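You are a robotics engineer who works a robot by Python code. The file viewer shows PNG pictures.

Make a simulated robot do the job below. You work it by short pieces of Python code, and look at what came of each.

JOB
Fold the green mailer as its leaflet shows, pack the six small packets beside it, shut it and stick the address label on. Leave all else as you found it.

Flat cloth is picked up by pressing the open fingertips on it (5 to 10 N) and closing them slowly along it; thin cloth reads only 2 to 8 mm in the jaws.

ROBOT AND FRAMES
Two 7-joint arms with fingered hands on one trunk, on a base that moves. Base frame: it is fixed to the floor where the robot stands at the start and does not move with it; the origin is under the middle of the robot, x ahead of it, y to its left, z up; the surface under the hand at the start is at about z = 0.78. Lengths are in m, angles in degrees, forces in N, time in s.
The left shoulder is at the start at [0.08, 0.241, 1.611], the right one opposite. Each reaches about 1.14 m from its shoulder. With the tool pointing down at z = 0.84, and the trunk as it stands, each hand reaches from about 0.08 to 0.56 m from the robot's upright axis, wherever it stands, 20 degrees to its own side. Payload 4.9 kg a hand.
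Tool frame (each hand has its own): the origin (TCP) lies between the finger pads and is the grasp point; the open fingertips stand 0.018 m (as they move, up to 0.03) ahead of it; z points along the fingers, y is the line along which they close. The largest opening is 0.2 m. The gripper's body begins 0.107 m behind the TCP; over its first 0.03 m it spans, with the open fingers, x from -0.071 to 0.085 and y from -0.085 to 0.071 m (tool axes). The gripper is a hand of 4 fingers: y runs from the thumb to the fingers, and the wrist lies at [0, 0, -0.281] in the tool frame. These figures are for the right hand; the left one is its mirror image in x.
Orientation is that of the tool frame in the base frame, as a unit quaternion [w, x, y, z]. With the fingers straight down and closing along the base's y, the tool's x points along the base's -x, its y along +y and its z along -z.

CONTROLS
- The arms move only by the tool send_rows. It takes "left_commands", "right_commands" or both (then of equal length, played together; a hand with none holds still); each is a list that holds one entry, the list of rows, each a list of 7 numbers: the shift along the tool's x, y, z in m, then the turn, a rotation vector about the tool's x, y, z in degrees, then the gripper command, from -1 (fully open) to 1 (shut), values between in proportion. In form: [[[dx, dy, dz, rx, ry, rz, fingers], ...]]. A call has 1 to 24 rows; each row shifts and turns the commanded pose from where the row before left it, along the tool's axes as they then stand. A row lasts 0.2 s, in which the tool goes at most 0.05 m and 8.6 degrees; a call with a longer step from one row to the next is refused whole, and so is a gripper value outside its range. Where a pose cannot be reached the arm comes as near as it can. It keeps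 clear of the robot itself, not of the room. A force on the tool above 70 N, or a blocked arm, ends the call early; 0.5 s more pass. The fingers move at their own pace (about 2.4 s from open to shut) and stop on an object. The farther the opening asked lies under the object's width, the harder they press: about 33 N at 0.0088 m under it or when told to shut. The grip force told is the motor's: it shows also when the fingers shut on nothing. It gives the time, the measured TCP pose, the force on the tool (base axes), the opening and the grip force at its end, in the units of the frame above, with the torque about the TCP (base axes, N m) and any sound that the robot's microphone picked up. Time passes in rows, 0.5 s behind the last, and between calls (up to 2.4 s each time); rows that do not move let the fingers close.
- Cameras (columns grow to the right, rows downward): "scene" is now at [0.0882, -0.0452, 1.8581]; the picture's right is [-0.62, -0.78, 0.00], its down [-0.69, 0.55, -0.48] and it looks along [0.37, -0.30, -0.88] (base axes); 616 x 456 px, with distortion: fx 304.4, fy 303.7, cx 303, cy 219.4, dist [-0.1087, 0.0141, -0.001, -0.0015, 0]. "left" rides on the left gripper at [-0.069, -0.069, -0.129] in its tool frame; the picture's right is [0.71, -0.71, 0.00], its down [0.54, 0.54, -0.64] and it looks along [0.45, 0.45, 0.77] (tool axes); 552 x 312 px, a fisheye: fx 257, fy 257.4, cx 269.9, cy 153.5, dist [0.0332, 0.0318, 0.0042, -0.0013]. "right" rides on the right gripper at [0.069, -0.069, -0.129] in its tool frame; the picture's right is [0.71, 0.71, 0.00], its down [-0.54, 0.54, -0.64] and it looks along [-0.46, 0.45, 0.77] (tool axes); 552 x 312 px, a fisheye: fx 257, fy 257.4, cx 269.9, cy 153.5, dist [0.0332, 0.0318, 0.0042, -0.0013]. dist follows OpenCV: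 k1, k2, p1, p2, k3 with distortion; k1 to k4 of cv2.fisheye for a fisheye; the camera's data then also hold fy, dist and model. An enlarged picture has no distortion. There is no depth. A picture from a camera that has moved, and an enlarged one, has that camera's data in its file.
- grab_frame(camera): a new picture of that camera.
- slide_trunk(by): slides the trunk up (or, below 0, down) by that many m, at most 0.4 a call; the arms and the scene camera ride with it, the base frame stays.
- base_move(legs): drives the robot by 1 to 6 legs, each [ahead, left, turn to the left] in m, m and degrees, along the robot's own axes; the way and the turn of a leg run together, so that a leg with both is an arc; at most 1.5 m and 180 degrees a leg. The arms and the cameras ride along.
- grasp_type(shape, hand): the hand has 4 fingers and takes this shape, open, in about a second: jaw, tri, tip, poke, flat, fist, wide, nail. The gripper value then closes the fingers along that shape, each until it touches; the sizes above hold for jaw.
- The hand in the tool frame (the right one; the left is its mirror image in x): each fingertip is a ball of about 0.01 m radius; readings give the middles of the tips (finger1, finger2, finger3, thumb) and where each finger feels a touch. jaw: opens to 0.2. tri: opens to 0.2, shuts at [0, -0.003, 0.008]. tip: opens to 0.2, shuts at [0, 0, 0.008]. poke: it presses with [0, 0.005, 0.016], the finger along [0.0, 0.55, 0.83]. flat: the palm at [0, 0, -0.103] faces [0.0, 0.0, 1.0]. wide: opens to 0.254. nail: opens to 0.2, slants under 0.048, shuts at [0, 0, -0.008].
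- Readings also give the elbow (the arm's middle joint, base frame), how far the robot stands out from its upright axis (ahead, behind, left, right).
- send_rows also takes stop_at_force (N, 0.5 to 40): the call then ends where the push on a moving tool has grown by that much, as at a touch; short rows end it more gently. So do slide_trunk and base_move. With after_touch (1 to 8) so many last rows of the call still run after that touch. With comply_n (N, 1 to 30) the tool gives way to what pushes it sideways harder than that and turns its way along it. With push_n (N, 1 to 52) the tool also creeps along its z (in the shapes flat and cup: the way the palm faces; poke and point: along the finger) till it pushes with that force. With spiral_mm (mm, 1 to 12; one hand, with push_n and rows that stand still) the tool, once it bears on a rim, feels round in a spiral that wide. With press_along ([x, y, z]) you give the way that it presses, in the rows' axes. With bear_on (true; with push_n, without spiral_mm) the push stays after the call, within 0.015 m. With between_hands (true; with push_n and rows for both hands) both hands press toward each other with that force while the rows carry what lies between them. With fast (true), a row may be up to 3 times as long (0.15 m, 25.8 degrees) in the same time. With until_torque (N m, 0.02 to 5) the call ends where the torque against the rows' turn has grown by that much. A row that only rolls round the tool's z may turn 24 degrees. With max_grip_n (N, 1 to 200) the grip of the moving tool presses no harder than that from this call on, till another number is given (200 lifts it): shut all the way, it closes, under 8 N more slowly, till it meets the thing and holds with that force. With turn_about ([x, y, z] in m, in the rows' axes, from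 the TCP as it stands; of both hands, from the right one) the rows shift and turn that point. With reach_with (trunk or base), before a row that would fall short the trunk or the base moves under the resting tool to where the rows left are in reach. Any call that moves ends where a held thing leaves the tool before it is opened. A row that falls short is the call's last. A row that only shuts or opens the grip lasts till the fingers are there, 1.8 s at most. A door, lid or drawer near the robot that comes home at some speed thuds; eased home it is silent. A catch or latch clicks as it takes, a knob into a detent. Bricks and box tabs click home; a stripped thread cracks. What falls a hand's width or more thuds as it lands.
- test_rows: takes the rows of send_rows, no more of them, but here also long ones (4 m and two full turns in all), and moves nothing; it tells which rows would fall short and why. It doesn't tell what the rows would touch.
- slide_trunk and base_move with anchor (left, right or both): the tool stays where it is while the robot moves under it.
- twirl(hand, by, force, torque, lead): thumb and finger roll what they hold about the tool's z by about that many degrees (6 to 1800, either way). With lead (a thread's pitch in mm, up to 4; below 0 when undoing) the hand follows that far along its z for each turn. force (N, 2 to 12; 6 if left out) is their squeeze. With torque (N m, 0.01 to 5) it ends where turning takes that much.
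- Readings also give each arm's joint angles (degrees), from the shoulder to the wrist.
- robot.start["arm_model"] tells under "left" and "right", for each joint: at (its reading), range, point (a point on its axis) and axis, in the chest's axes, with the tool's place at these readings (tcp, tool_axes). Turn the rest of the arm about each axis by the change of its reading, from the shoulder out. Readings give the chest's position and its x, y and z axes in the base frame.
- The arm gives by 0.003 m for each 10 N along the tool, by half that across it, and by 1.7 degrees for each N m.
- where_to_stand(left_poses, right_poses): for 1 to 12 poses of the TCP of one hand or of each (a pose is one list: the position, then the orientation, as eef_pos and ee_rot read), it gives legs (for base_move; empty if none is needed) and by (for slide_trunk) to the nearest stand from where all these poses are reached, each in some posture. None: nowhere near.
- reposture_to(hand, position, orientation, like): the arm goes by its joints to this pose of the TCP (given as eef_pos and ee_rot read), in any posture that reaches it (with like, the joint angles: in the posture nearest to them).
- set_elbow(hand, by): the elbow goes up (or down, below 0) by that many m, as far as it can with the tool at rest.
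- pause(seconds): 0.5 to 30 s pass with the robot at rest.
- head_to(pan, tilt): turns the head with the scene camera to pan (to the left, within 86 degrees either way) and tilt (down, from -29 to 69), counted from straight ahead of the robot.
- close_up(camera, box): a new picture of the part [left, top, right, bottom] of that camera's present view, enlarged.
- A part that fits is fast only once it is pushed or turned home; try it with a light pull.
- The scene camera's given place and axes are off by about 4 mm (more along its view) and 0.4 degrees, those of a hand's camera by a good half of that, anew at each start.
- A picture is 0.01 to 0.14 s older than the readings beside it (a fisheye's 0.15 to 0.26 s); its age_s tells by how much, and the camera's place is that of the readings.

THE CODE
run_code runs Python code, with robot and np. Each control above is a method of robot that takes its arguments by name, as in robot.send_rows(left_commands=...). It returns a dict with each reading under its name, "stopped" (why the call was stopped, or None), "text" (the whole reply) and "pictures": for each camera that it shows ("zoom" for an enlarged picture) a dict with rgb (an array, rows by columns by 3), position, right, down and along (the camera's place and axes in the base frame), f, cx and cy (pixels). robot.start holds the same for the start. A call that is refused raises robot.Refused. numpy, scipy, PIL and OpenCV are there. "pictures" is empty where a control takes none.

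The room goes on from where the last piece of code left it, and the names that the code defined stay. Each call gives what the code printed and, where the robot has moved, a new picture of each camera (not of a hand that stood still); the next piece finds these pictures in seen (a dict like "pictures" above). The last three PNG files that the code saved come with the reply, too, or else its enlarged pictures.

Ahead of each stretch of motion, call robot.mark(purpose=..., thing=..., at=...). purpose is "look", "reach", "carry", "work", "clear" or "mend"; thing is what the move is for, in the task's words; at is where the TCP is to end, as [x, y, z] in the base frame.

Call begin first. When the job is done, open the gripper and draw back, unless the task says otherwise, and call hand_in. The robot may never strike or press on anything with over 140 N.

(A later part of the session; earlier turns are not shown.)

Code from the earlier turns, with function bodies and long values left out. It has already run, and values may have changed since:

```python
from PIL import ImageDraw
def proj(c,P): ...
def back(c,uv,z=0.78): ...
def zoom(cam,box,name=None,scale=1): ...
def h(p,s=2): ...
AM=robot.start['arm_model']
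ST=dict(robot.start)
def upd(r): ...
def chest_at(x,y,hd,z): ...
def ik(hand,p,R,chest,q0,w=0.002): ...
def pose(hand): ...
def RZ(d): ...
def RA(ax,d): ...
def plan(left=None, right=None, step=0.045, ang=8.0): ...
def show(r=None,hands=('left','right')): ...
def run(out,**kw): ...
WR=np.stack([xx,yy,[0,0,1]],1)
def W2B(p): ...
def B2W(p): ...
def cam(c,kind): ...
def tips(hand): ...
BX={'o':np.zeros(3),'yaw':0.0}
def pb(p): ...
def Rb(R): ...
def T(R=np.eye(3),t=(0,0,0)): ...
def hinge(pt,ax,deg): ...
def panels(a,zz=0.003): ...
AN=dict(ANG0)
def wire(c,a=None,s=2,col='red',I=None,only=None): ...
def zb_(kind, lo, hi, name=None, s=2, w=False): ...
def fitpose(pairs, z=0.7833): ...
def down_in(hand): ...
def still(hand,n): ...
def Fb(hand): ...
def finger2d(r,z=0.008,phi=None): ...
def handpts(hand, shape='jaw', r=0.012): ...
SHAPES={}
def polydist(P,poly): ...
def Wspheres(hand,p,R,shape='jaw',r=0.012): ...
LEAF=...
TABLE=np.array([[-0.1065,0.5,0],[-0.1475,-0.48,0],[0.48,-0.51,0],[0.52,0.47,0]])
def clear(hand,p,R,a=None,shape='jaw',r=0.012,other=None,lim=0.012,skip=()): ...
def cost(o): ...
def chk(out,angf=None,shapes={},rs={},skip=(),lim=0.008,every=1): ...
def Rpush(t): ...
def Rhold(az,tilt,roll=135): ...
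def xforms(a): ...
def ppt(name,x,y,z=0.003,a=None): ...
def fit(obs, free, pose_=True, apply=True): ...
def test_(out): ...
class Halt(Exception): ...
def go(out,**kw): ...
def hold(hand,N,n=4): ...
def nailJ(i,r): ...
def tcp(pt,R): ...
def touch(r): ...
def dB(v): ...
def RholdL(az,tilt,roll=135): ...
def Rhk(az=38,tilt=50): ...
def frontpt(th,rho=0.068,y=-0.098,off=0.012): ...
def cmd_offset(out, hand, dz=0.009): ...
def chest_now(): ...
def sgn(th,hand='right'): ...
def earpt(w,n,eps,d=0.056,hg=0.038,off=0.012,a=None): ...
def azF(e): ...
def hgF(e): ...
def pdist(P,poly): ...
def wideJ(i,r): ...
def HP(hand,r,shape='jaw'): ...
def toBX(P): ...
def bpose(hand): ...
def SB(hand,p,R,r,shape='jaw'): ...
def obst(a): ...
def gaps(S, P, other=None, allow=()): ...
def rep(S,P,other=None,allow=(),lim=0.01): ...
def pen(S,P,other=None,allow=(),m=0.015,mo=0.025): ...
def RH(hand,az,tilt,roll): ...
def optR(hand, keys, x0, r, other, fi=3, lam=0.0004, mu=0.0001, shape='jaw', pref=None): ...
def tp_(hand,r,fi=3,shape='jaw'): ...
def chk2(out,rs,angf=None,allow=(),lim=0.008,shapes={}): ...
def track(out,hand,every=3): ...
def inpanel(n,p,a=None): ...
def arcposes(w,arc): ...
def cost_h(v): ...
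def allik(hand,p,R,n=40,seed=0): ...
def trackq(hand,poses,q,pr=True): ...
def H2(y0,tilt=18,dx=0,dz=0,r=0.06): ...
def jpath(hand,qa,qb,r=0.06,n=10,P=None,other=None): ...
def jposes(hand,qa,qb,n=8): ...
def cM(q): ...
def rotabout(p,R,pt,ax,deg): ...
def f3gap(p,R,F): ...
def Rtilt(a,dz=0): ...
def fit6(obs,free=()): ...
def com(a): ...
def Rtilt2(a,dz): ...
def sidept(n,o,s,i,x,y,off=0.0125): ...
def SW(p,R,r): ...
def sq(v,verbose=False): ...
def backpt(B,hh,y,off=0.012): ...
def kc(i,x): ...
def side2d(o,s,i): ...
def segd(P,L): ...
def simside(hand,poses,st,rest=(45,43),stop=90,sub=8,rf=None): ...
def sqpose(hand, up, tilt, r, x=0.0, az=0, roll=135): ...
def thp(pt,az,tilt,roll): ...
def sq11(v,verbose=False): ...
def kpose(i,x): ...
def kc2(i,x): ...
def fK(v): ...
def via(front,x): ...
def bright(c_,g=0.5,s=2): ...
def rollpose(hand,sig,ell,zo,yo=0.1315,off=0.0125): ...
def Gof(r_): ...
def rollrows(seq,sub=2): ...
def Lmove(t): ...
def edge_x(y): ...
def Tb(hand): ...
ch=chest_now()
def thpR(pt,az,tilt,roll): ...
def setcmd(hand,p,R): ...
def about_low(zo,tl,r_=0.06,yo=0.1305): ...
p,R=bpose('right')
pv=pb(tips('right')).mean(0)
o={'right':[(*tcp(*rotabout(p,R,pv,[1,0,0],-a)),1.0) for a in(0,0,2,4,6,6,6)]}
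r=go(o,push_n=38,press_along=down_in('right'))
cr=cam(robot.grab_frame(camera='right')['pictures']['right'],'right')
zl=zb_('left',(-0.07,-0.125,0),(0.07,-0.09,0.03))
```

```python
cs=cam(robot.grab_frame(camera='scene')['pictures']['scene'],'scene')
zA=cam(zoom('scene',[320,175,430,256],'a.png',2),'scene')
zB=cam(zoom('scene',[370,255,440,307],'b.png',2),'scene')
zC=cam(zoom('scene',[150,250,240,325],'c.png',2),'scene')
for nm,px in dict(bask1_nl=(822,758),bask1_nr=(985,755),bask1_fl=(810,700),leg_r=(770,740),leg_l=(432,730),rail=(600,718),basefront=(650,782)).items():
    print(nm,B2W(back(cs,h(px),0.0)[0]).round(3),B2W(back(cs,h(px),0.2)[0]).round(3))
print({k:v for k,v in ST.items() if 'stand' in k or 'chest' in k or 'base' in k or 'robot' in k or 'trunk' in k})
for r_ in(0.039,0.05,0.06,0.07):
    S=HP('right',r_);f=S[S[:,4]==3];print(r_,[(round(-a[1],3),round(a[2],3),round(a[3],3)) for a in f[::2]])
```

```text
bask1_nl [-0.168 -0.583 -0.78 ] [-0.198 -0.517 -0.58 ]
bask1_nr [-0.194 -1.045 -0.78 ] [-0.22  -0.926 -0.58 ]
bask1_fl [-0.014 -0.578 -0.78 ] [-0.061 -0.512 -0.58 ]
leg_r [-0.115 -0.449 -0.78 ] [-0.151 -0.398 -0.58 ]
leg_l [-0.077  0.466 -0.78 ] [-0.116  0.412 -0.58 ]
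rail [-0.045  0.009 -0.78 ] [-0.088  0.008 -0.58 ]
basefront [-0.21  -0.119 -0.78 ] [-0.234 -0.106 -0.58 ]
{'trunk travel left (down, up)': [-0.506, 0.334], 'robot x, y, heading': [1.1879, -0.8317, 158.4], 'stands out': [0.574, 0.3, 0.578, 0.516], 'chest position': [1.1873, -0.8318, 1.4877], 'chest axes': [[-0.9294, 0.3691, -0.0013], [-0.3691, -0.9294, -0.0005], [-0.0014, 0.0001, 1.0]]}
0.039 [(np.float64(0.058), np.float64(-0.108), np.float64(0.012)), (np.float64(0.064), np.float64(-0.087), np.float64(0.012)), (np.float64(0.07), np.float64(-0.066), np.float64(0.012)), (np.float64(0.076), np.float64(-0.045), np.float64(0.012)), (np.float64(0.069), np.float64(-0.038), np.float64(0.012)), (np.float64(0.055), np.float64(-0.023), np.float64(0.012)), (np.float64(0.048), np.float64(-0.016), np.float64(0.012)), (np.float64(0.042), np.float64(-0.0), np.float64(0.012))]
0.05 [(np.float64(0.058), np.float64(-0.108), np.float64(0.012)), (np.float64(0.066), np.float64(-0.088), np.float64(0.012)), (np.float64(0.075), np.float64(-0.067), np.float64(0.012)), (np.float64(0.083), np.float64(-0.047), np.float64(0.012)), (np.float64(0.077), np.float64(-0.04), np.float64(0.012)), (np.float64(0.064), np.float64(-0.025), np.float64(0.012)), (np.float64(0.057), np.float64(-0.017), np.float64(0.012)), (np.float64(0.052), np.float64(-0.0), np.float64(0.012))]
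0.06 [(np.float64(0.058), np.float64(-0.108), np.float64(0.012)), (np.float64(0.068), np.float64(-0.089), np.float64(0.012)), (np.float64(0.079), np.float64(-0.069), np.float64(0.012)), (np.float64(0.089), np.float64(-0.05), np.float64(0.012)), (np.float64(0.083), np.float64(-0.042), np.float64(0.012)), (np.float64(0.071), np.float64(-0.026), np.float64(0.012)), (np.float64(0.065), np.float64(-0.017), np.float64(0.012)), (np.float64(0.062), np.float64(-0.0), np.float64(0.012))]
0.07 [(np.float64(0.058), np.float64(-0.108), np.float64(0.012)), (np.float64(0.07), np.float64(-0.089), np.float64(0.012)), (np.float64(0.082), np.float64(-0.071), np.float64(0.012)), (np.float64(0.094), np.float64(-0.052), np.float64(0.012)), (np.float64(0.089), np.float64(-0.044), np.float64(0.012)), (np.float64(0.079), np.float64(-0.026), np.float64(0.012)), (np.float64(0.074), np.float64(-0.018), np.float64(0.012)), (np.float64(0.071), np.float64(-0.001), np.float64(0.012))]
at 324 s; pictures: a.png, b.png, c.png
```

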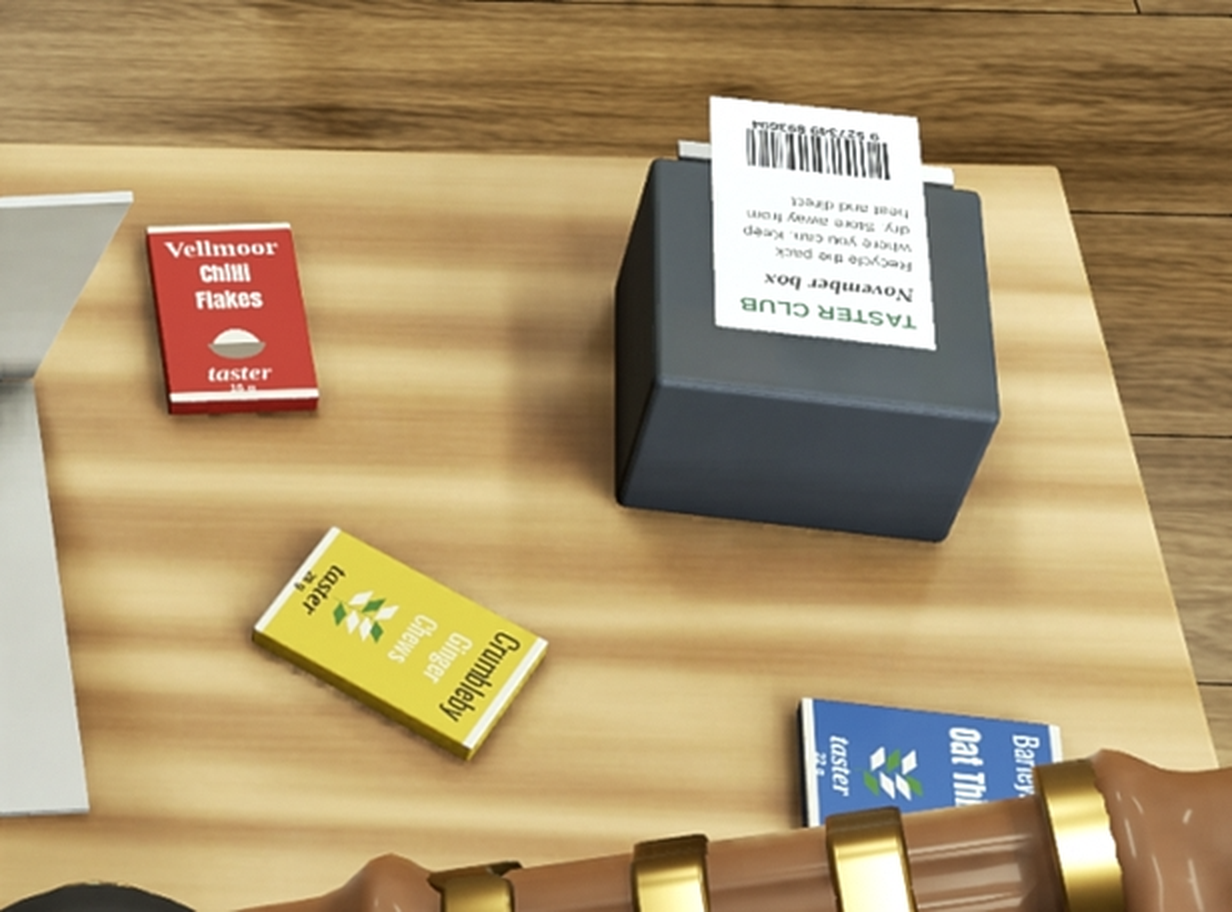

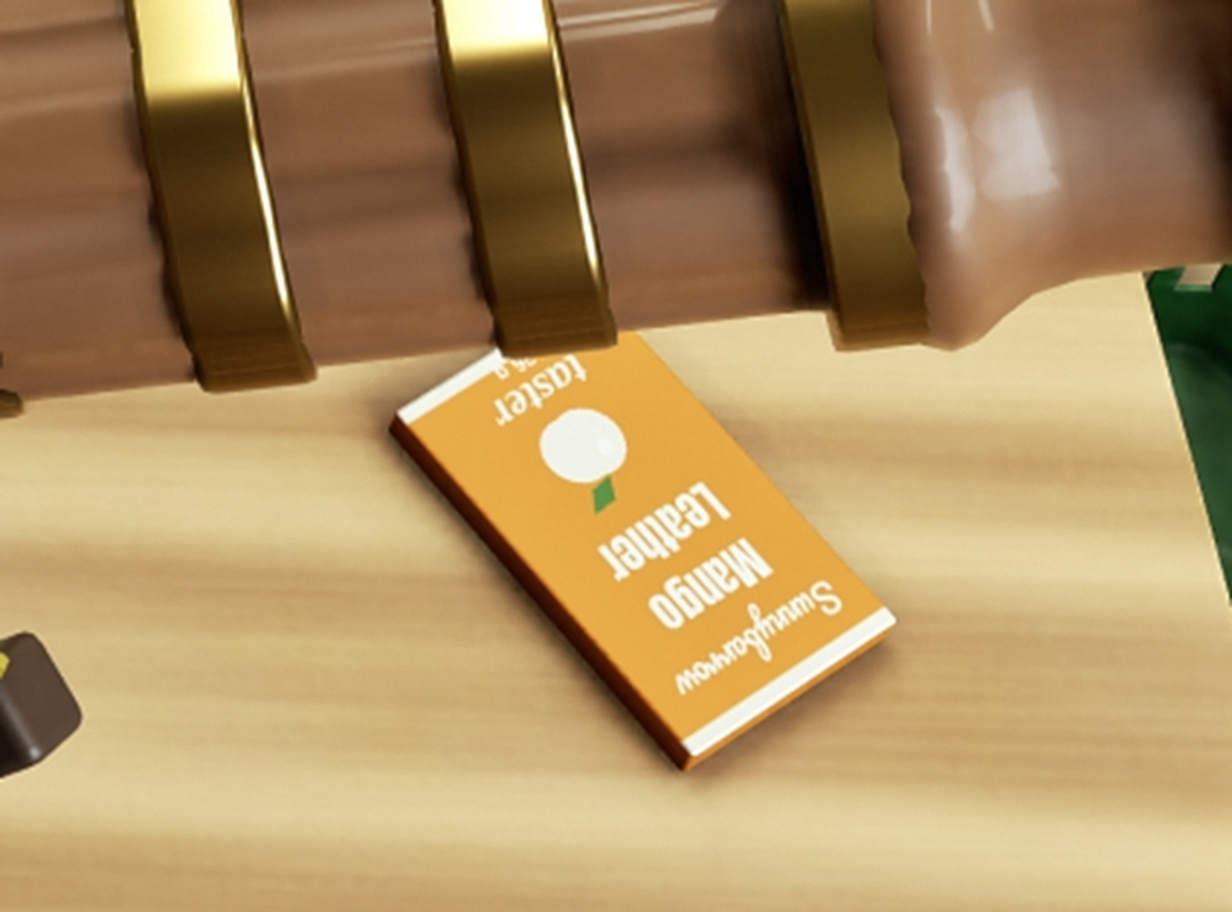

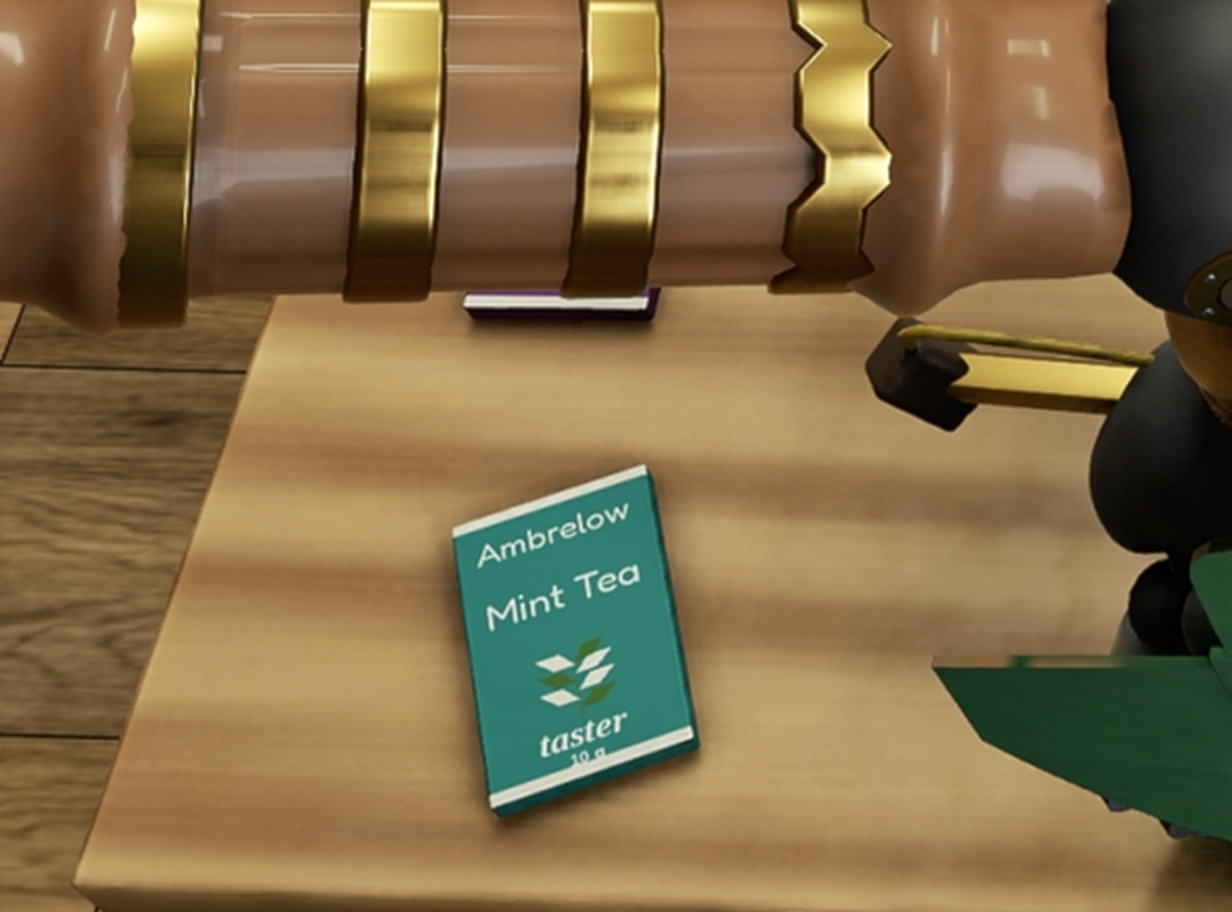

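```python
def thick(c_,top,bot):
    b=back(c_,h(bot))[0];zs=np.linspace(0,0.03,301);d=[np.linalg.norm(proj(c_,b+[0,0,t])[0]-h(top)) for t in zs];return zs[np.argmin(d)],min(d)
print('red',thick(zA,(170,401),(171,414)),thick(zA,(319,397),(319,410)),'yel',thick(zA,(469,747),(468,760)),thick(zA,(254,628),(253,640)),'or',thick(zB,(693,756),(684,772)),thick(zB,(397,413),(388,428)),'teal',thick(zC,(492,808),(498,818)),thick(zC,(693,738),(699,748)))
def rect(c_,px,z):
    P=np.array([B2W(back(c_,h(q),0.78+z)[0]) for q in px]);e=[P[(i+1)%4]-P[i] for i in range(4)];L=[np.linalg.norm(x) for x in e]
    d=(e[0]-e[2]) if L[0]>L[1] else (e[1]-e[3]);a=np.degrees(np.arctan2(d[1],d[0]));a=(a+90)%180-90
    print(P.mean(0).round(4),'sides',np.round(L,4),'long axis',round(a,1));return P.mean(0),a,max((L[0]+L[2])/2,(L[1]+L[3])/2),min((L[0]+L[2])/2,(L[1]+L[3])/2)
PK={}
PK['red']=rect(zA,[(147,227),(289,223),(319,397),(170,401)],0.009)
PK['yellow']=rect(zA,[(334,526),(549,641),(469,747),(254,628)],0.009)
PK['teal']=rect(zC,[(453,529),(645,464),(693,738),(492,808)],0.009)
print('label',[B2W(back(zA,h(q),0.78+0.0735)[0]).round(4) for q in[(710,97),(918,117),(936,350),(717,325)]])
print('disp top',[B2W(back(zA,h(q),0.78+0.072)[0]).round(4) for q in[(652,158),(980,193),(1000,418),(655,381)]],'bottom',[B2W(back(zA,h(q))[0]).round(4) for q in[(618,503),(946,543)]])
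print('table corner',B2W(back(zA,h((1058,167)))[0]),B2W(back(zC,h((75,882)))[0]),'leaf foot',B2W(back(zA,h((89,810)))[0]),B2W(back(zA,h((35,380)))[0]))
print(LEAF,TABLE)
```

```text
red (np.float64(0.0075), np.float64(1.3658358467710818)) (np.float64(0.0073999999999999995), np.float64(1.2211677790889632)) yel (np.float64(0.0078), np.float64(1.3061393448711949)) (np.float64(0.007299999999999999), np.float64(0.5827909605339773)) or (np.float64(0.0075), np.float64(1.0324686777638052)) (np.float64(0.0072), np.float64(0.46498082285605186)) teal (np.float64(0.0068), np.float64(1.210383319277585)) (np.float64(0.0072), np.float64(0.6407438600062466))
[ 0.3985 -0.1726  0.009 ] sides [0.0554 0.0874 0.0558 0.0873] long axis 1.5
[ 0.2471 -0.219   0.009 ] sides [0.0873 0.0558 0.0862 0.0557] long axis 53.6
[-0.0386  0.3681  0.009 ] sides [0.0552 0.0877 0.0551 0.0872] long axis 20.2
label [array([ 0.4458, -0.3501,  0.0735]), array([ 0.4344, -0.4258,  0.0735]), array([ 0.3213, -0.4077,  0.0735]), array([ 0.3339, -0.3327,  0.0735])]
disp top [array([ 0.4163, -0.3237,  0.072 ]), array([ 0.3972, -0.4409,  0.072 ]), array([ 0.2916, -0.4238,  0.072 ]), array([ 0.3098, -0.307 ,  0.072 ])] bottom [array([ 0.3111, -0.308 ,  0.    ]), array([ 0.2912, -0.4245,  0.    ])]
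table corner [ 0.4768 -0.5103  0.    ] [-0.1049  0.4927  0.    ] leaf foot [ 0.1812 -0.1053  0.    ] [ 0.3725 -0.097  -0.    ]
[array([[ 0.1856,  0.3065,  0.278 ],
       [ 0.2042, -0.0977,  0.278 ],
       [ 0.365 , -0.092 ,  0.003 ],
       [ 0.346 ,  0.318 ,  0.003 ]]), array([[0.176 , 0.2325, 0.003 ],
       [0.232 , 0.235 , 0.2   ],
       [0.345 , 0.24  , 0.003 ]]), array([[ 0.187, -0.02 ,  0.003],
       [ 0.243, -0.018,  0.2  ],
       [ 0.357, -0.014,  0.003]]), array([[ 0.1605,  0.3146,  0.003 ],
       [ 0.1804, -0.1046,  0.003 ],
       [ 0.36  , -0.096 ,  0.003 ],
       [ 0.342 ,  0.322 ,  0.003 ]])] [[-0.1065  0.5     0.    ]
 [-0.1475 -0.48    0.    ]
 [ 0.48   -0.51    0.    ]
 [ 0.52    0.47    0.    ]]
at 324 s; pictures: none, as the robot has not moved
```

```python
print(SHAPES.keys() if isinstance(SHAPES,dict) else SHAPES)
print([(j['range']) for j in AM['right']['joints']] if 'joints' in AM['right'] else AM['right'])
print(B2W([0,0,0.78]))
```

```text
dict_keys(['nail', 'wide'])
{'at': [60.52, 17.89, -23.13, 88.82, 7.2, -105.07, -126.5], 'range': [[-107.0, 107.0], [-66.0, 124.0], [-147.0, 147.0], [2.0, 147.0], [-164.0, 164.0], [-115.0, 115.0], [-172.0, 172.0]], 'point': [[0.0739, -0.2368, 0.1113], [0.0743, -0.2371, 0.001], [0.095, -0.2733, -0.1265], [0.1753, -0.3812, -0.4122], [0.2834, -0.4676, -0.4165], [0.5008, -0.6286, -0.3416], [0.5012, -0.6289, -0.4116]], 'axis': [[0.0035, -0.0024, -1.0], [-0.8705, -0.4921, -0.0019], [0.1545, -0.2697, -0.9505], [-0.6171, -0.7776, 0.1203], [0.7746, -0.5734, 0.2669], [-0.5949, -0.8038, -0.0005], [0.0061, -0.0039, -1.0]], 'slides': [False, False, False, False, False, False, False], 'tcp': [0.5025, -0.6297, -0.6223], 'tool_axes': [[-1.0, 0.0001, -0.0061], [0.0001, 1.0, -0.0039], [0.0061, -0.0039, -1.0]]}
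[ 0.8719 -0.357   0.    ]
at 324 s; pictures: none, as the robot has not moved
```

```python
HD0=np.degrees(np.arctan2(WR[1,0],WR[0,0]))
def chW(x,y,hd,zc): p=W2B([x,y,0]);return chest_at(p[0],p[1],HD0+hd,zc)
def bestik(hand,pW,RW,chest,n=14,seed=0):
    rg=np.array(AM[hand]['range']);rng=np.random.default_rng(seed);o=[];mn=1e9
    for i in range(n):
        q,e,ea,pts=ik(hand,W2B(pW),WR@RW,chest,rng.uniform(rg[:,0],rg[:,1])*0.8);mn=min(mn,e)
        if e<0.002 and ea<1: o.append((round(np.min(np.minimum(q-rg[:,0],rg[:,1]-q))),q.round(0).tolist(),B2W(pts[3]).round(2).tolist()))
    return sorted(o,key=lambda x:-x[0])[:3] or round(mn,3)
print(Rhold(-9,80,90)[:,1],Rhold(-9,80,90)[:,2],Rhold(-9,80,270)[:,1])
for st_ in[(-0.445,-0.15,0,1.30),(-0.445,-0.2,0,1.2),(-0.445,-0.2,15,1.25),(-0.445,-0.2,0,1.1)]:
    c_=chW(*st_);print(st_)
    for ro in(90,270): print('  label',ro,bestik('right',(0.428,-0.392,0.074),Rhold(-9,80,ro),c_))
    print('  red',bestik('right',(0.3985,-0.1726,0.02),Rhold(0,0,90),c_))
```

```text
[0.0272 0.1715 0.9848] [ 0.1541  0.9727 -0.1736] [-0.0272 -0.1715 -0.9848]
(-0.445, -0.15, 0, 1.3)
  label 90 0.018
  label 270 0.018
  red [(36, [5.0, 81.0, -111.0, 44.0, -81.0, 69.0, 129.0], [0.07, -0.39, 0.44]), (31, [-37.0, 67.0, 74.0, 44.0, -63.0, -84.0, -95.0], [-0.01, -0.17, 0.36]), (24, [2.0, 61.0, -53.0, 44.0, 44.0, -91.0, -58.0], [0.03, -0.37, 0.32])]
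(-0.445, -0.2, 0, 1.2)
  label 90 [(34, [34.0, 63.0, -73.0, 36.0, -37.0, 79.0, 79.0], [-0.01, -0.63, 0.23]), (19, [18.0, 52.0, -3.0, 36.0, 82.0, -96.0, -93.0], [-0.01, -0.55, 0.18]), (18, [17.0, 52.0, 0.0, 36.0, -101.0, 97.0, 87.0], [-0.01, -0.55, 0.18])]
  label 270 [(34, [35.0, 66.0, -84.0, 36.0, -25.0, 77.0, -104.0], [-0.01, -0.64, 0.25]), (34, [33.0, 60.0, -61.0, 36.0, -49.0, 81.0, -98.0], [-0.02, -0.62, 0.21]), (33, [32.0, 59.0, -58.0, 36.0, -51.0, 82.0, -97.0], [-0.02, -0.62, 0.21])]
  red [(35, [2.0, 89.0, -111.0, 47.0, -76.0, 74.0, 133.0], [0.08, -0.42, 0.4]), (22, [-40.0, 72.0, 69.0, 47.0, -63.0, -93.0, -93.0], [-0.02, -0.19, 0.3]), (16, [-2.0, 66.0, -51.0, 47.0, 46.0, -99.0, -54.0], [0.05, -0.39, 0.27])]
(-0.445, -0.2, 15, 1.25)
  label 90 [(40, [60.0, 58.0, -80.0, 48.0, -37.0, 75.0, 78.0], [-0.01, -0.65, 0.24]), (14, [34.0, 42.0, 1.0, 48.0, 79.0, -101.0, -92.0], [-0.0, -0.52, 0.17]), (12, [32.0, 42.0, 7.0, 48.0, 75.0, -103.0, -93.0], [0.0, -0.51, 0.17])]
  label 270 [(42, [61.0, 63.0, -92.0, 48.0, -24.0, 73.0, -107.0], [-0.0, -0.67, 0.27]), (35, [58.0, 52.0, -64.0, 48.0, -53.0, 80.0, -97.0], [-0.02, -0.63, 0.21]), (34, [57.0, 51.0, -61.0, 48.0, -55.0, 81.0, -96.0], [-0.02, -0.63, 0.21])]
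  red [(28, [25.0, 92.0, -119.0, 66.0, -76.0, 65.0, 142.0], [0.14, -0.45, 0.47]), (21, [-34.0, 65.0, 74.0, 66.0, -61.0, -94.0, -102.0], [-0.01, -0.12, 0.29]), (17, [25.0, 60.0, -64.0, 66.0, 52.0, -98.0, -45.0], [0.09, -0.44, 0.27])]
(-0.445, -0.2, 0, 1.1)
  label 90 [(42, [41.0, 69.0, -78.0, 50.0, -32.0, 73.0, 88.0], [-0.03, -0.68, 0.17]), (19, [21.0, 52.0, -10.0, 50.0, 89.0, -96.0, -79.0], [-0.02, -0.57, 0.08]), (17, [18.0, 52.0, -4.0, 50.0, 85.0, -98.0, -79.0], [-0.01, -0.55, 0.08])]
  label 270 [(44, [42.0, 73.0, -88.0, 50.0, -22.0, 71.0, -96.0], [-0.02, -0.69, 0.19]), (38, [39.0, 63.0, -62.0, 50.0, -49.0, 77.0, -86.0], [-0.03, -0.66, 0.13]), (37, [38.0, 62.0, -59.0, 50.0, -52.0, 78.0, -85.0], [-0.03, -0.66, 0.13])]
  red [(27, [4.0, 97.0, -109.0, 50.0, -72.0, 80.0, 134.0], [0.08, -0.43, 0.36]), (17, [-42.0, 80.0, 70.0, 50.0, -69.0, -98.0, -95.0], [-0.01, -0.17, 0.26]), (13, [-36.0, 106.0, 134.0, 50.0, -132.0, -70.0, -90.0], [0.0, -0.2, 0.41])]
at 324 s; pictures: none, as the robot has not moved
```

```python
def flap_pt(n,phi,th,a,d,off=0.0):
    # point off the dust flap's outer face by 'off' (0 = mid-plane); a along the lid from its hinge, d from the flap's crease
    A=dict(AN);A['lid']=th+90-A['B'];A['d'+n]=phi;sg=1 if n=='L' else -1
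    return ppt('d'+n,-0.156-a,sg*(0.1077+d),0.0015-off,A),A
ob=np.array([-0.015,0.0,0]);ch0=ch
for st_ in[(-0.45,0,0,1.36),(-0.45,0,0,1.49)]:
    c_=chW(*st_);print(st_);q=np.array([42,62,-126,110,49,-70,-42.])
    for az,phi in[(0,0),(20,18),(40,42),(55,62),(70,80),(40,92),(10,95)]:
        P_,A=flap_pt('R',phi,0,0.094,0.048);R=Rhold(az,35,135)
        q,e,ea,pts=ik('right',W2B(ob+P_),WR@R,c_,q);print('  D',az,q.round(0),round(e*1000,1),round(ea,1),B2W(pts[3]).round(2),B2W(pts[5]).round(2))
    for ro in(45,90,135,180,225):
        q2,e,ea,pts=ik('right',W2B(ob+[0.05,-0.09,0.2]),WR@Rhold(0,80,ro),c_,np.array([85,55,-125,105,115,-45,-90.-(ro-90)]));print('  T',ro,q2.round(0),round(e*1000,1),round(ea,1),B2W(pts[3]).round(2))
    print('  red',bestik('right',(0.3985,-0.1726,0.02),Rhold(0,0,90),c_))
```

```text
(-0.45, 0, 0, 1.36)
  D 0 [  86.   79. -120.  145.   78.  -52.  -78.] 0.0 0.0 [-0.31 -0.67  0.47] [-0.1  -0.32  0.4 ]
  D 20 [  77.   78. -114.  136.   93.  -60. -101.] 0.0 0.0 [-0.24 -0.65  0.48] [-0.03 -0.3   0.4 ]
  D 40 [  66.   78. -110.  128.  102.  -69. -118.] 0.0 0.0 [-0.17 -0.62  0.48] [ 0.04 -0.27  0.4 ]
  D 55 [  58.   78. -108.  123.  105.  -76. -129.] 0.0 0.0 [-0.11 -0.58  0.48] [ 0.08 -0.22  0.4 ]
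  D 70 [  50.   78. -107.  118.  107.  -82. -139.] 0.0 0.0 [-0.06 -0.54  0.48] [ 0.1  -0.17  0.4 ]
  D 40 [  61.   76. -108.  126.  101.  -69. -115.] 0.0 0.0 [-0.13 -0.6   0.46] [ 0.05 -0.23  0.4 ]
  D 10 [  73.   71. -111.  136.   83.  -61.  -84.] 0.0 0.0 [-0.22 -0.63  0.42] [-0.02 -0.26  0.4 ]
  T 45 [  86.   54. -114.  113.  129.  -53.  -43.] 0.0 0.0 [-0.31 -0.59  0.31]
  T 90 [  86.   54. -114.  113.  129.  -53.  -88.] 0.0 0.0 [-0.31 -0.59  0.31]
  T 135 [  86.   54. -114.  113.  129.  -53. -133.] 0.0 0.0 [-0.31 -0.59  0.31]
  T 180 [  90.   47. -111.  113.  121.  -60. -172.] 0.0 0.0 [-0.33 -0.55  0.27]
  T 225 [  65.   88. -135.  133.   65.    9. -148.] 60.6 16.6 [-0.16 -0.63  0.54]
  red [(43, [18.0, 73.0, -103.0, 45.0, -93.0, 70.0, 120.0], [0.04, -0.33, 0.45]), (34, [-27.0, 63.0, 76.0, 45.0, -61.0, -81.0, -107.0], [0.0, -0.09, 0.39]), (29, [-24.0, 57.0, 58.0, 45.0, -45.0, -86.0, -103.0], [-0.01, -0.11, 0.36])]
(-0.45, 0, 0, 1.49)
  D 0 [  72.   83. -140.  133.   64.  -28.  -72.] 0.0 0.0 [-0.21 -0.65  0.63] [-0.1  -0.32  0.4 ]
  D 20 [  66.   82. -133.  125.   90.  -39. -107.] 0.0 0.0 [-0.17 -0.63  0.62] [-0.03 -0.3   0.4 ]
  D 40 [  58.   80. -128.  118.  101.  -51. -127.] 0.0 0.0 [-0.12 -0.59  0.61] [ 0.04 -0.27  0.4 ]
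  D 55 [  51.   79. -125.  112.  104.  -59. -139.] 0.0 0.0 [-0.07 -0.55  0.61] [ 0.08 -0.22  0.4 ]
  D 70 [  43.   79. -123.  108.  106.  -66. -148.] 0.0 0.0 [-0.03 -0.51  0.6 ] [ 0.1  -0.17  0.4 ]
  D 40 [  54.   78. -126.  116.  100.  -51. -124.] 0.0 0.0 [-0.09 -0.57  0.6 ] [ 0.05 -0.23  0.4 ]
  D 10 [  68.   72. -127.  125.   77.  -45.  -89.] 0.0 0.0 [-0.19 -0.61  0.55] [-0.02 -0.26  0.4 ]
  T 45 [  86.   45. -119.   97.  127.  -59.  -56.] 0.0 0.0 [-0.32 -0.54  0.38]
  T 90 [  86.   45. -119.   97.  127.  -59. -101.] 0.0 0.0 [-0.32 -0.54  0.38]
  T 135 [  86.   45. -119.   97.  127.  -59. -146.] 0.0 0.0 [-0.32 -0.54  0.38]
  T 180 [ 107.   18. -108.  100.   95.  -88. -172.] 13.0 4.1 [-0.37 -0.37  0.28]
  T 225 [  53.   78. -147.   97.   26.   47. -114.] 0.0 0.0 [-0.1  -0.57  0.59]
  red 0.009
at 324 s; pictures: none, as the robot has not moved
```

```python
PK['orange']=rect(zB,[(397,413),(693,756),(895,618),(599,281)],0.0075)
BX0=dict(BX);pR,RR=bpose('right');pL,RL=bpose('left')
RR2=RA([1,0,0],3)@RR;pR2=rotabout(pR,RR,pb(tips('right')).mean(0),[1,0,0],3)[0]+[0,0,0.0095];pL2=pL+[0,0,0.0055]
BXn={'o':np.array([0.0,0.005,0.0]),'yaw':-2.0}
o={'left':[(*tcp(pL2,RL),0.0)]*2,'right':[(*tcp(pR2,RR2),1.0)]*2}
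for t in(0.1,0.25,0.45,0.65,0.83,0.95,1.0):
    BX.update(o=BX0['o']+(BXn['o']-BX0['o'])*t,yaw=BX0['yaw']+(BXn['yaw']-BX0['yaw'])*t)
    o['left'].append((*tcp(pL2,RL),0.0));o['right'].append((*tcp(pR2,RR2),1.0))
BX.update(BX0)
robot.mark(purpose='carry',thing='green mailer (fully onto the table)',at=o['right'][-1][0].tolist())
r=go(o);BX.update(BXn)
print(pb(tips('left')).round(4),pb(tips('right')).round(4),Fb('left'),Fb('right'))
z=zb_('scene',(-0.15,-0.25,0),(0.1,0.25,0.16),'z.png',w=True)
```

```text
[ 0.0196 -0.3712  0.0075] sides [0.0874 0.0557 0.088  0.0573] long axis 30.0
left err mm [ 0.9 -2.5 -6.9] deg 0.86
right err mm [ 0.2 -0.5 -8.9] deg 0.65
left p [ 0.6448 -0.7419  0.801 ] F [1.9, 0.9, 6.6] T [0.22, -0.27, 0.01] w 0.1008 0.1 q [42.1, 61.0, -120.0, 99.1, 54.4, -68.2, -63.9] el [0.6574, -1.1257, 1.2541]
right p [ 0.7347 -0.5366  0.8045] F [2.5, -4.6, 7.8] T [-0.15, -0.01, 0.17] w 0.0314 32.7 q [36.3, 64.3, -122.3, 99.1, 56.1, -68.6, -56.4] el [0.9672, -0.2615, 1.2761]
  > left_touch: [-, [-0.0033, 0.0612, 0.0204], [0.0607, -0.0041, 0.0188], -]
  > right_touch: [-, [-0.0046, 0.0141, 0.0024], [-0.0132, 0.0044, 0.0034], -]
[[-0.0398  0.1434  0.0122]
 [-0.041   0.0581  0.0143]
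 [ 0.0447  0.0606  0.0132]
 [ 0.0436  0.1439  0.0121]] [[-0.0076 -0.127   0.0226]
 [-0.01   -0.1035  0.0257]
 [ 0.0059 -0.1037  0.0265]
 [ 0.0052 -0.1279  0.0236]] [-1.4015 -1.5671  6.6   ] [-4.0899  3.2684  7.8   ]
at 326 s; pictures: scene, right, left, z.png
```

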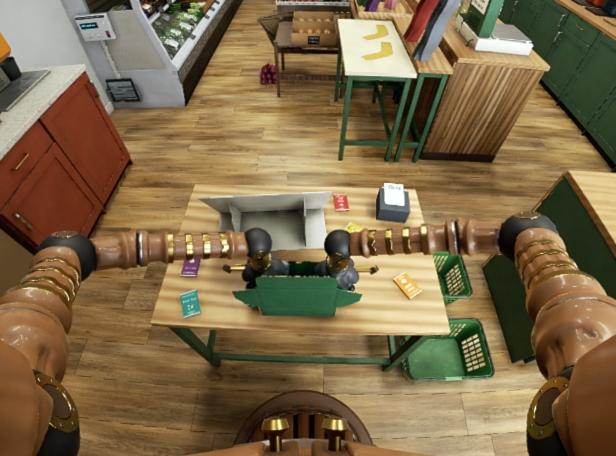

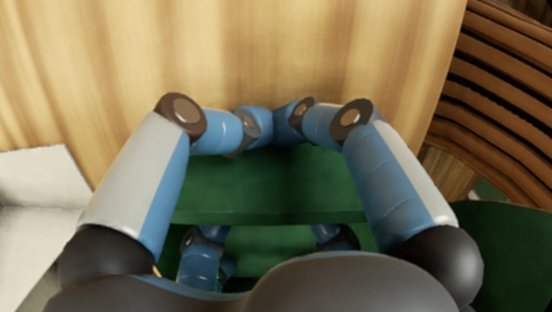

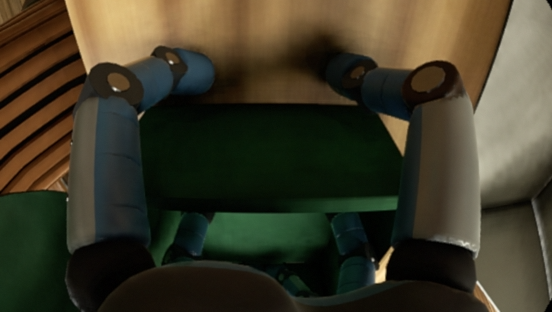

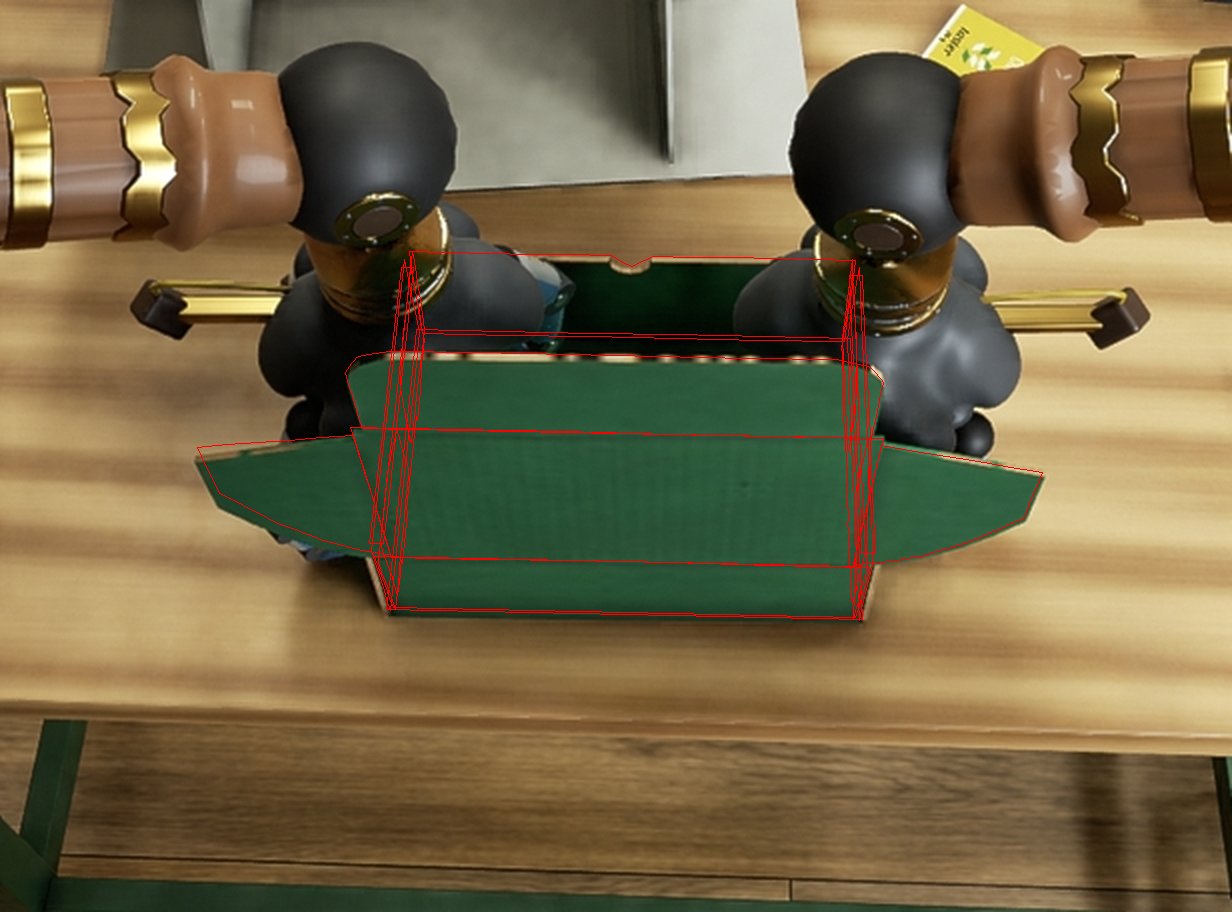

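```python
def cmdfix(hand,k=0.0004):
    p,R=pose(hand);F=np.array(ST[hand+'_force'])
    if np.linalg.norm(F)>3: setcmd(hand,p-k*F*[0.5,0.5,1],R)
def Rpk(hand,alpha):
    d=(alpha-43+90)%180-90
    return WR@RZ(d-2)@RH(hand,0,0,135)
def pkpose(hand,name,z): c_,al=PK[name][:2];return W2B([c_[0],c_[1],z]),Rpk(hand,al)
cmdfix('left');cmdfix('right')
pR,RR=bpose('right');pL,RL=bpose('left');R0R=Rhold(0,0,135);R0L=RholdL(0,0,135);GO=Gof(0.062)
wr=[(*tcp(pR+[0,0.003,0.003],RR),0.4),(*tcp(pR+[0,0.005,0.004],RR),0.4),(*tcp(pR+[0.001,0.006,0.012],RR),0.4),(*tcp((0.004,-0.119,0.06),R0R),0.4),(*tcp((0.012,-0.125,0.112),R0R),0.4),(*tcp((0.02,-0.21,0.12),R0R),GO),(*pkpose('right','orange',0.075),GO),(*pkpose('right','orange',0.045),GO)]
wl=[(*tcp(pL+[0,0,0.006],RL),0.0),(*tcp(pL+[0.001,0,0.015],RL),0.0),(*tcp(pL+[0.002,0,0.03],RL),0.0),(*tcp((0.006,0.103,0.075),R0L),0.0),(*tcp((0.012,0.112,0.114),R0L),0.0),(*tcp((0.015,0.22,0.12),R0L),GO),(*pkpose('left','teal',0.075),GO),(*pkpose('left','teal',0.045),GO)]
o=plan(left=wl,right=wr,step=0.045)
chk2(o,{'left':0.06,'right':lambda i:0.02 if i<1 else 0.04 if i<6 else 0.062},lim=0.004)
robot.mark(purpose='reach',thing='orange and teal packets',at=wr[-1][0].tolist())
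r=go(o)
z=zb_('scene',(-0.15,-0.25,0),(0.1,0.25,0.16),'z.png',w=True)
cs=cam(robot.grab_frame(camera='scene')['pictures']['scene'],'scene')
def pkwire(c_,names,s=2,g=0.8):
    I=bright(c_,g,s);d=ImageDraw.Draw(I)
    for n in names:
        c0,al=PK[n][:2];P_=[W2B(np.r_[c0[:2],0.0075]+RZ(al)@np.array([sx*0.0435,sy*0.0277,0])) for sx,sy in[(1,1),(1,-1),(-1,-1),(-1,1),(1,1)]]
        for a_,b_ in zip(P_[:-1],P_[1:]):
            q=(proj(c_,np.linspace(a_,b_,8))+0.5)*s-0.5
            if np.abs(q).max()<5000: d.line([tuple(x) for x in q],fill='red')
    return I
cr=cam(robot.grab_frame(camera='right')['pictures']['right'],'right');pkwire(cr,['orange']).save('r.png')
cl=cam(robot.grab_frame(camera='left')['pictures']['left'],'left');pkwire(cl,['teal']).save('l.png')
```

```text
0 [('left', {'base': (3, 'f3')}), ('right', {'base': (1, 'f3'), 'eFR': (-3, 'f3'), 'eBR': (1, 'f2'), 'oR': (-1, 'f2'), 'iR': (-7, 'f2')})]
1 [('left', {}), ('right', {'base': (1, 'f3')})]
left err mm [-1.4  0.1  4.5] deg 0.98
right err mm [ 1.2 -1.   0.8] deg 0.51
left p [ 0.5914 -1.0015  0.8295] F [0.4, 0.0, 0.4] T [0.03, -0.03, -0.03] w 0.1035 0.0 q [67.7, 76.8, -132.9, 108.5, 58.0, -56.9, -102.8] el [0.706, -1.3156, 1.3624]
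right p [ 0.8028 -0.291   0.8258] F [0.4, 0.3, 0.0] T [-0.01, 0.03, 0.01] w 0.1044 0.0 q [62.9, 72.8, -126.1, 99.7, 62.8, -59.7, -70.5] el [1.1314, -0.1628, 1.3349]
at 330 s; pictures: scene, right, left, z.png, r.png, l.png
```

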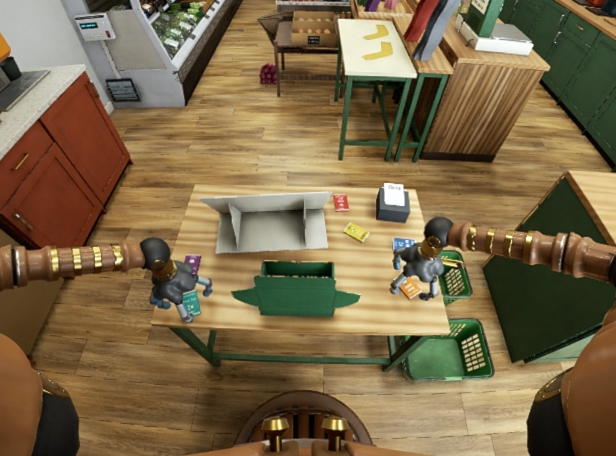

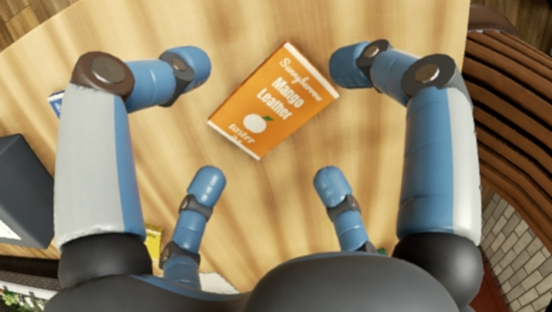

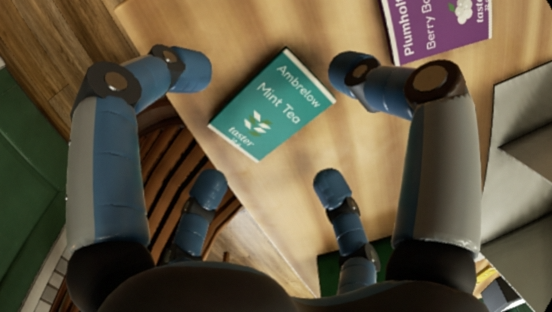

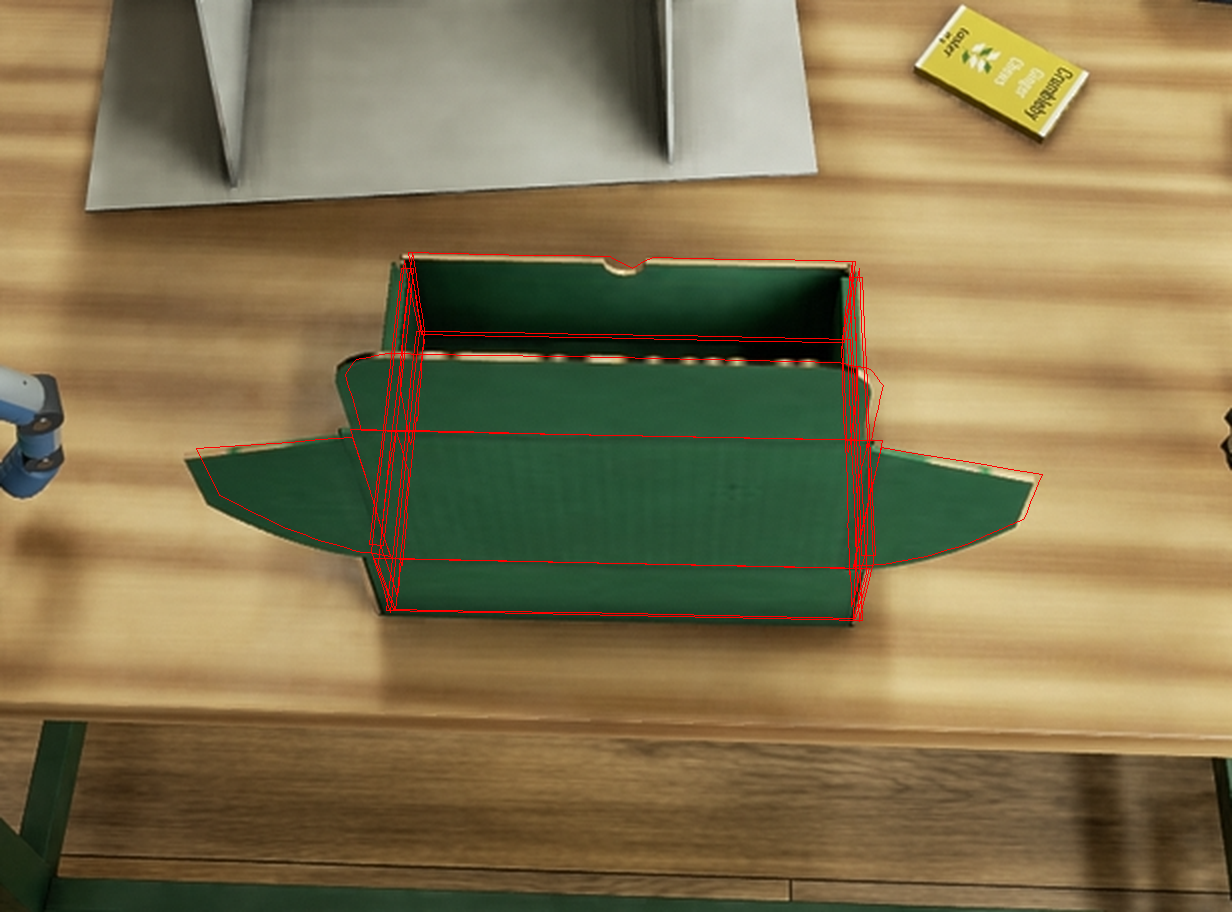

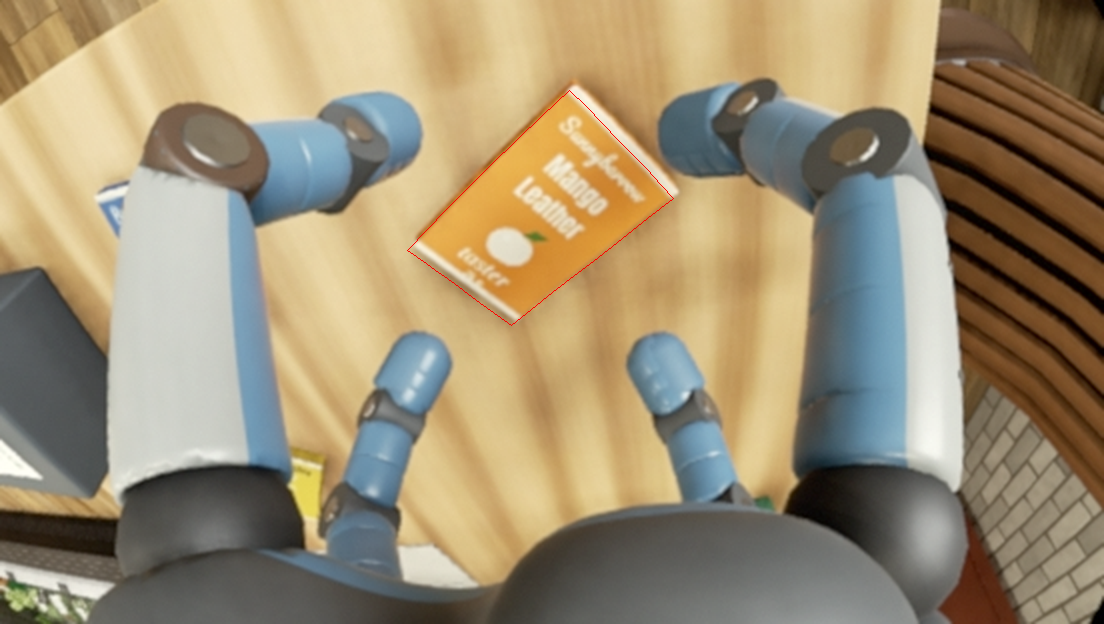

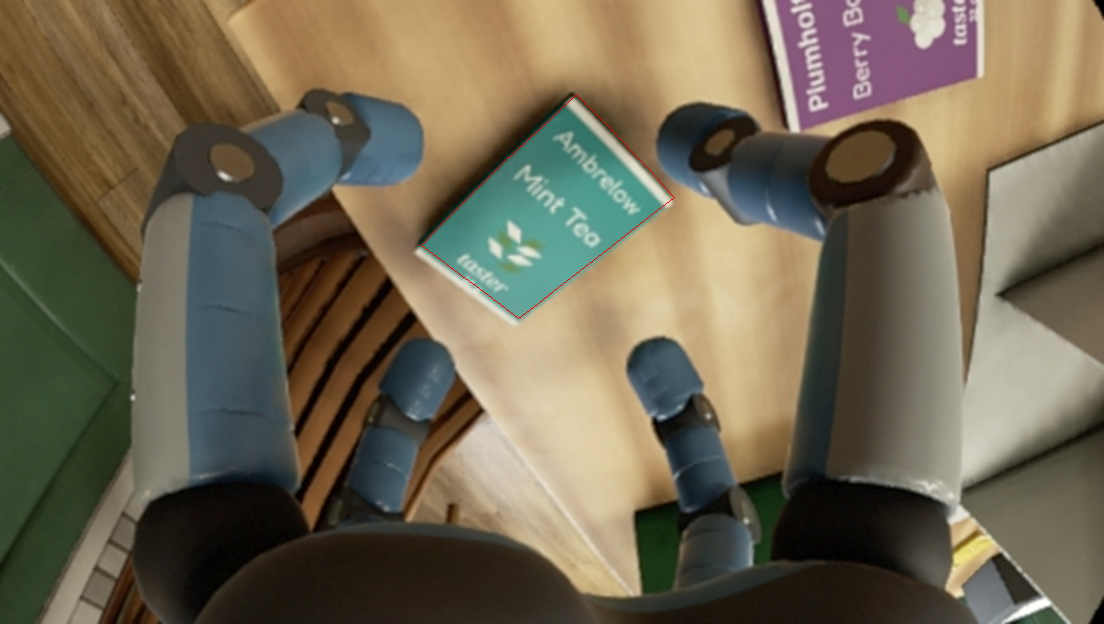

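```python
PK['orange']=rect(cr,[(574,83),(679,193),(519,321),(413,245)],0.0075)
PK['teal']=rect(cl,[(576,96),(672,200),(516,324),(415,252)],0.0075)
fit([(z,h((381,613)),'base',(-0.0775,0.1185,0)),(z,h((855,626)),'base',(-0.0775,-0.1185,0)),(z,h((851,264)),'F',(0.155,-0.1155,0.0015)),(z,h((402,257)),'F',(0.155,0.1155,0.0015)),(z,h((1034,481)),'dR',(-0.2733,-0.177,0.0015)),(z,h((185,457)),'dL',(-0.2733,0.177,0.0015)),(z,h((340,431)),'lid',(-0.3055,0.1077,0.0015)),(z,h((873,442)),'lid',(-0.3055,-0.1077,0.0015))],['F','lid','dR','dL'])
def grab(**hn):
    o=plan(**{k:[(*pkpose(k,n,0.0235),GO)] for k,n in hn.items()},step=0.013);r=go(o)
    o={k:[(*pose(k),GO)]*3+[(*pose(k),1.0)]*3 for k in hn};r=run(o,push_n=4,max_grip_n=10)
    for k in hn: print(k,B2W(tips(k)).round(4).tolist(),ST[k+'_fingertips'])
    return r
r=grab(left='teal',right='orange')
```

```text
[ 0.0168 -0.3729  0.0075] sides [0.0558 0.0857 0.056  0.0863] long axis 30.7
[-0.0407  0.3668  0.0075] sides [0.0556 0.0888 0.0565 0.091 ] long axis 20.4
pose [-0.0007  0.0085 -2.1781] {'F': 86.8, 'lid': 2.1, 'dR': -1.1, 'dL': 0.5} res mm [0.6 0.4 1.  0.7 0.1 0.5 0.5 0.4]
left err mm [1.8 1.  0.1] deg 0.23
right err mm [0.1 1.9 0. ] deg 0.27
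left p [ 0.5971 -1.0002  0.8036] F [-0.5, 0.3, -0.5] T [-0.02, 0.02, 0.01] w 0.1035 0.0 q [67.6, 74.5, -134.2, 105.6, 57.4, -54.9, -104.0] el [0.7083, -1.3106, 1.3424]
right p [ 0.8049 -0.2875  0.8035] F [0.3, -0.2, -0.2] T [0.03, -0.01, -0.01] w 0.1044 0.0 q [62.5, 71.1, -127.0, 96.5, 62.9, -57.9, -73.3] el [1.1292, -0.1715, 1.3209]
left err mm [-0.4 -0.2 -4.5] deg 0.11
right err mm [ 0.2 -0.6 -5.3] deg 0.11
left p [ 0.5967 -1.0004  0.7991] F [0.3, -0.2, 4.6] T [-0.01, -0.05, 0.0] w 0.0742 9.7 q [67.4, 74.0, -134.4, 104.9, 57.2, -54.5, -104.2] el [0.7137, -1.3072, 1.3389]
right p [ 0.8051 -0.2881  0.7982] F [-1.2, -0.3, 4.2] T [-0.01, -0.04, 0.01] w 0.0629 10.1 q [62.4, 70.7, -127.1, 95.9, 62.7, -57.7, -73.5] el [1.1311, -0.1693, 1.3173]
  > left_touch: [[-0.0289, 0.0001, 0.0102], [-0.0004, 0.0437, 0.0114], [0.0257, 0.0002, 0.0101], [-0.0006, -0.0444, 0.0101]]
  > right_touch: [[0.0441, -0.0007, 0.0096], [0.0003, 0.0306, 0.0102], [-0.0446, -0.0003, 0.0102], [0.0007, -0.0247, 0.0099]]
left [[-0.054, 0.3985, 0.0113], [-0.0892, 0.3484, 0.012], [-0.0303, 0.3353, 0.0118], [0.0054, 0.3823, 0.013]] [[-0.0351, 0.0002, 0.0078], [-0.0003, 0.0505, 0.0071], [0.0324, -0.0003, 0.0073], [0.0006, -0.05, 0.0061]]
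right [[-0.0259, -0.3999, 0.0102], [-0.0021, -0.3417, 0.0104], [0.0608, -0.3479, 0.0116], [0.0327, -0.4018, 0.012]] [[0.05, -0.0002, 0.008], [-0.0002, 0.0377, 0.008], [-0.0511, 0.0002, 0.0066], [0.0006, -0.0317, 0.0061]]
at 336 s; pictures: scene, right, left
```

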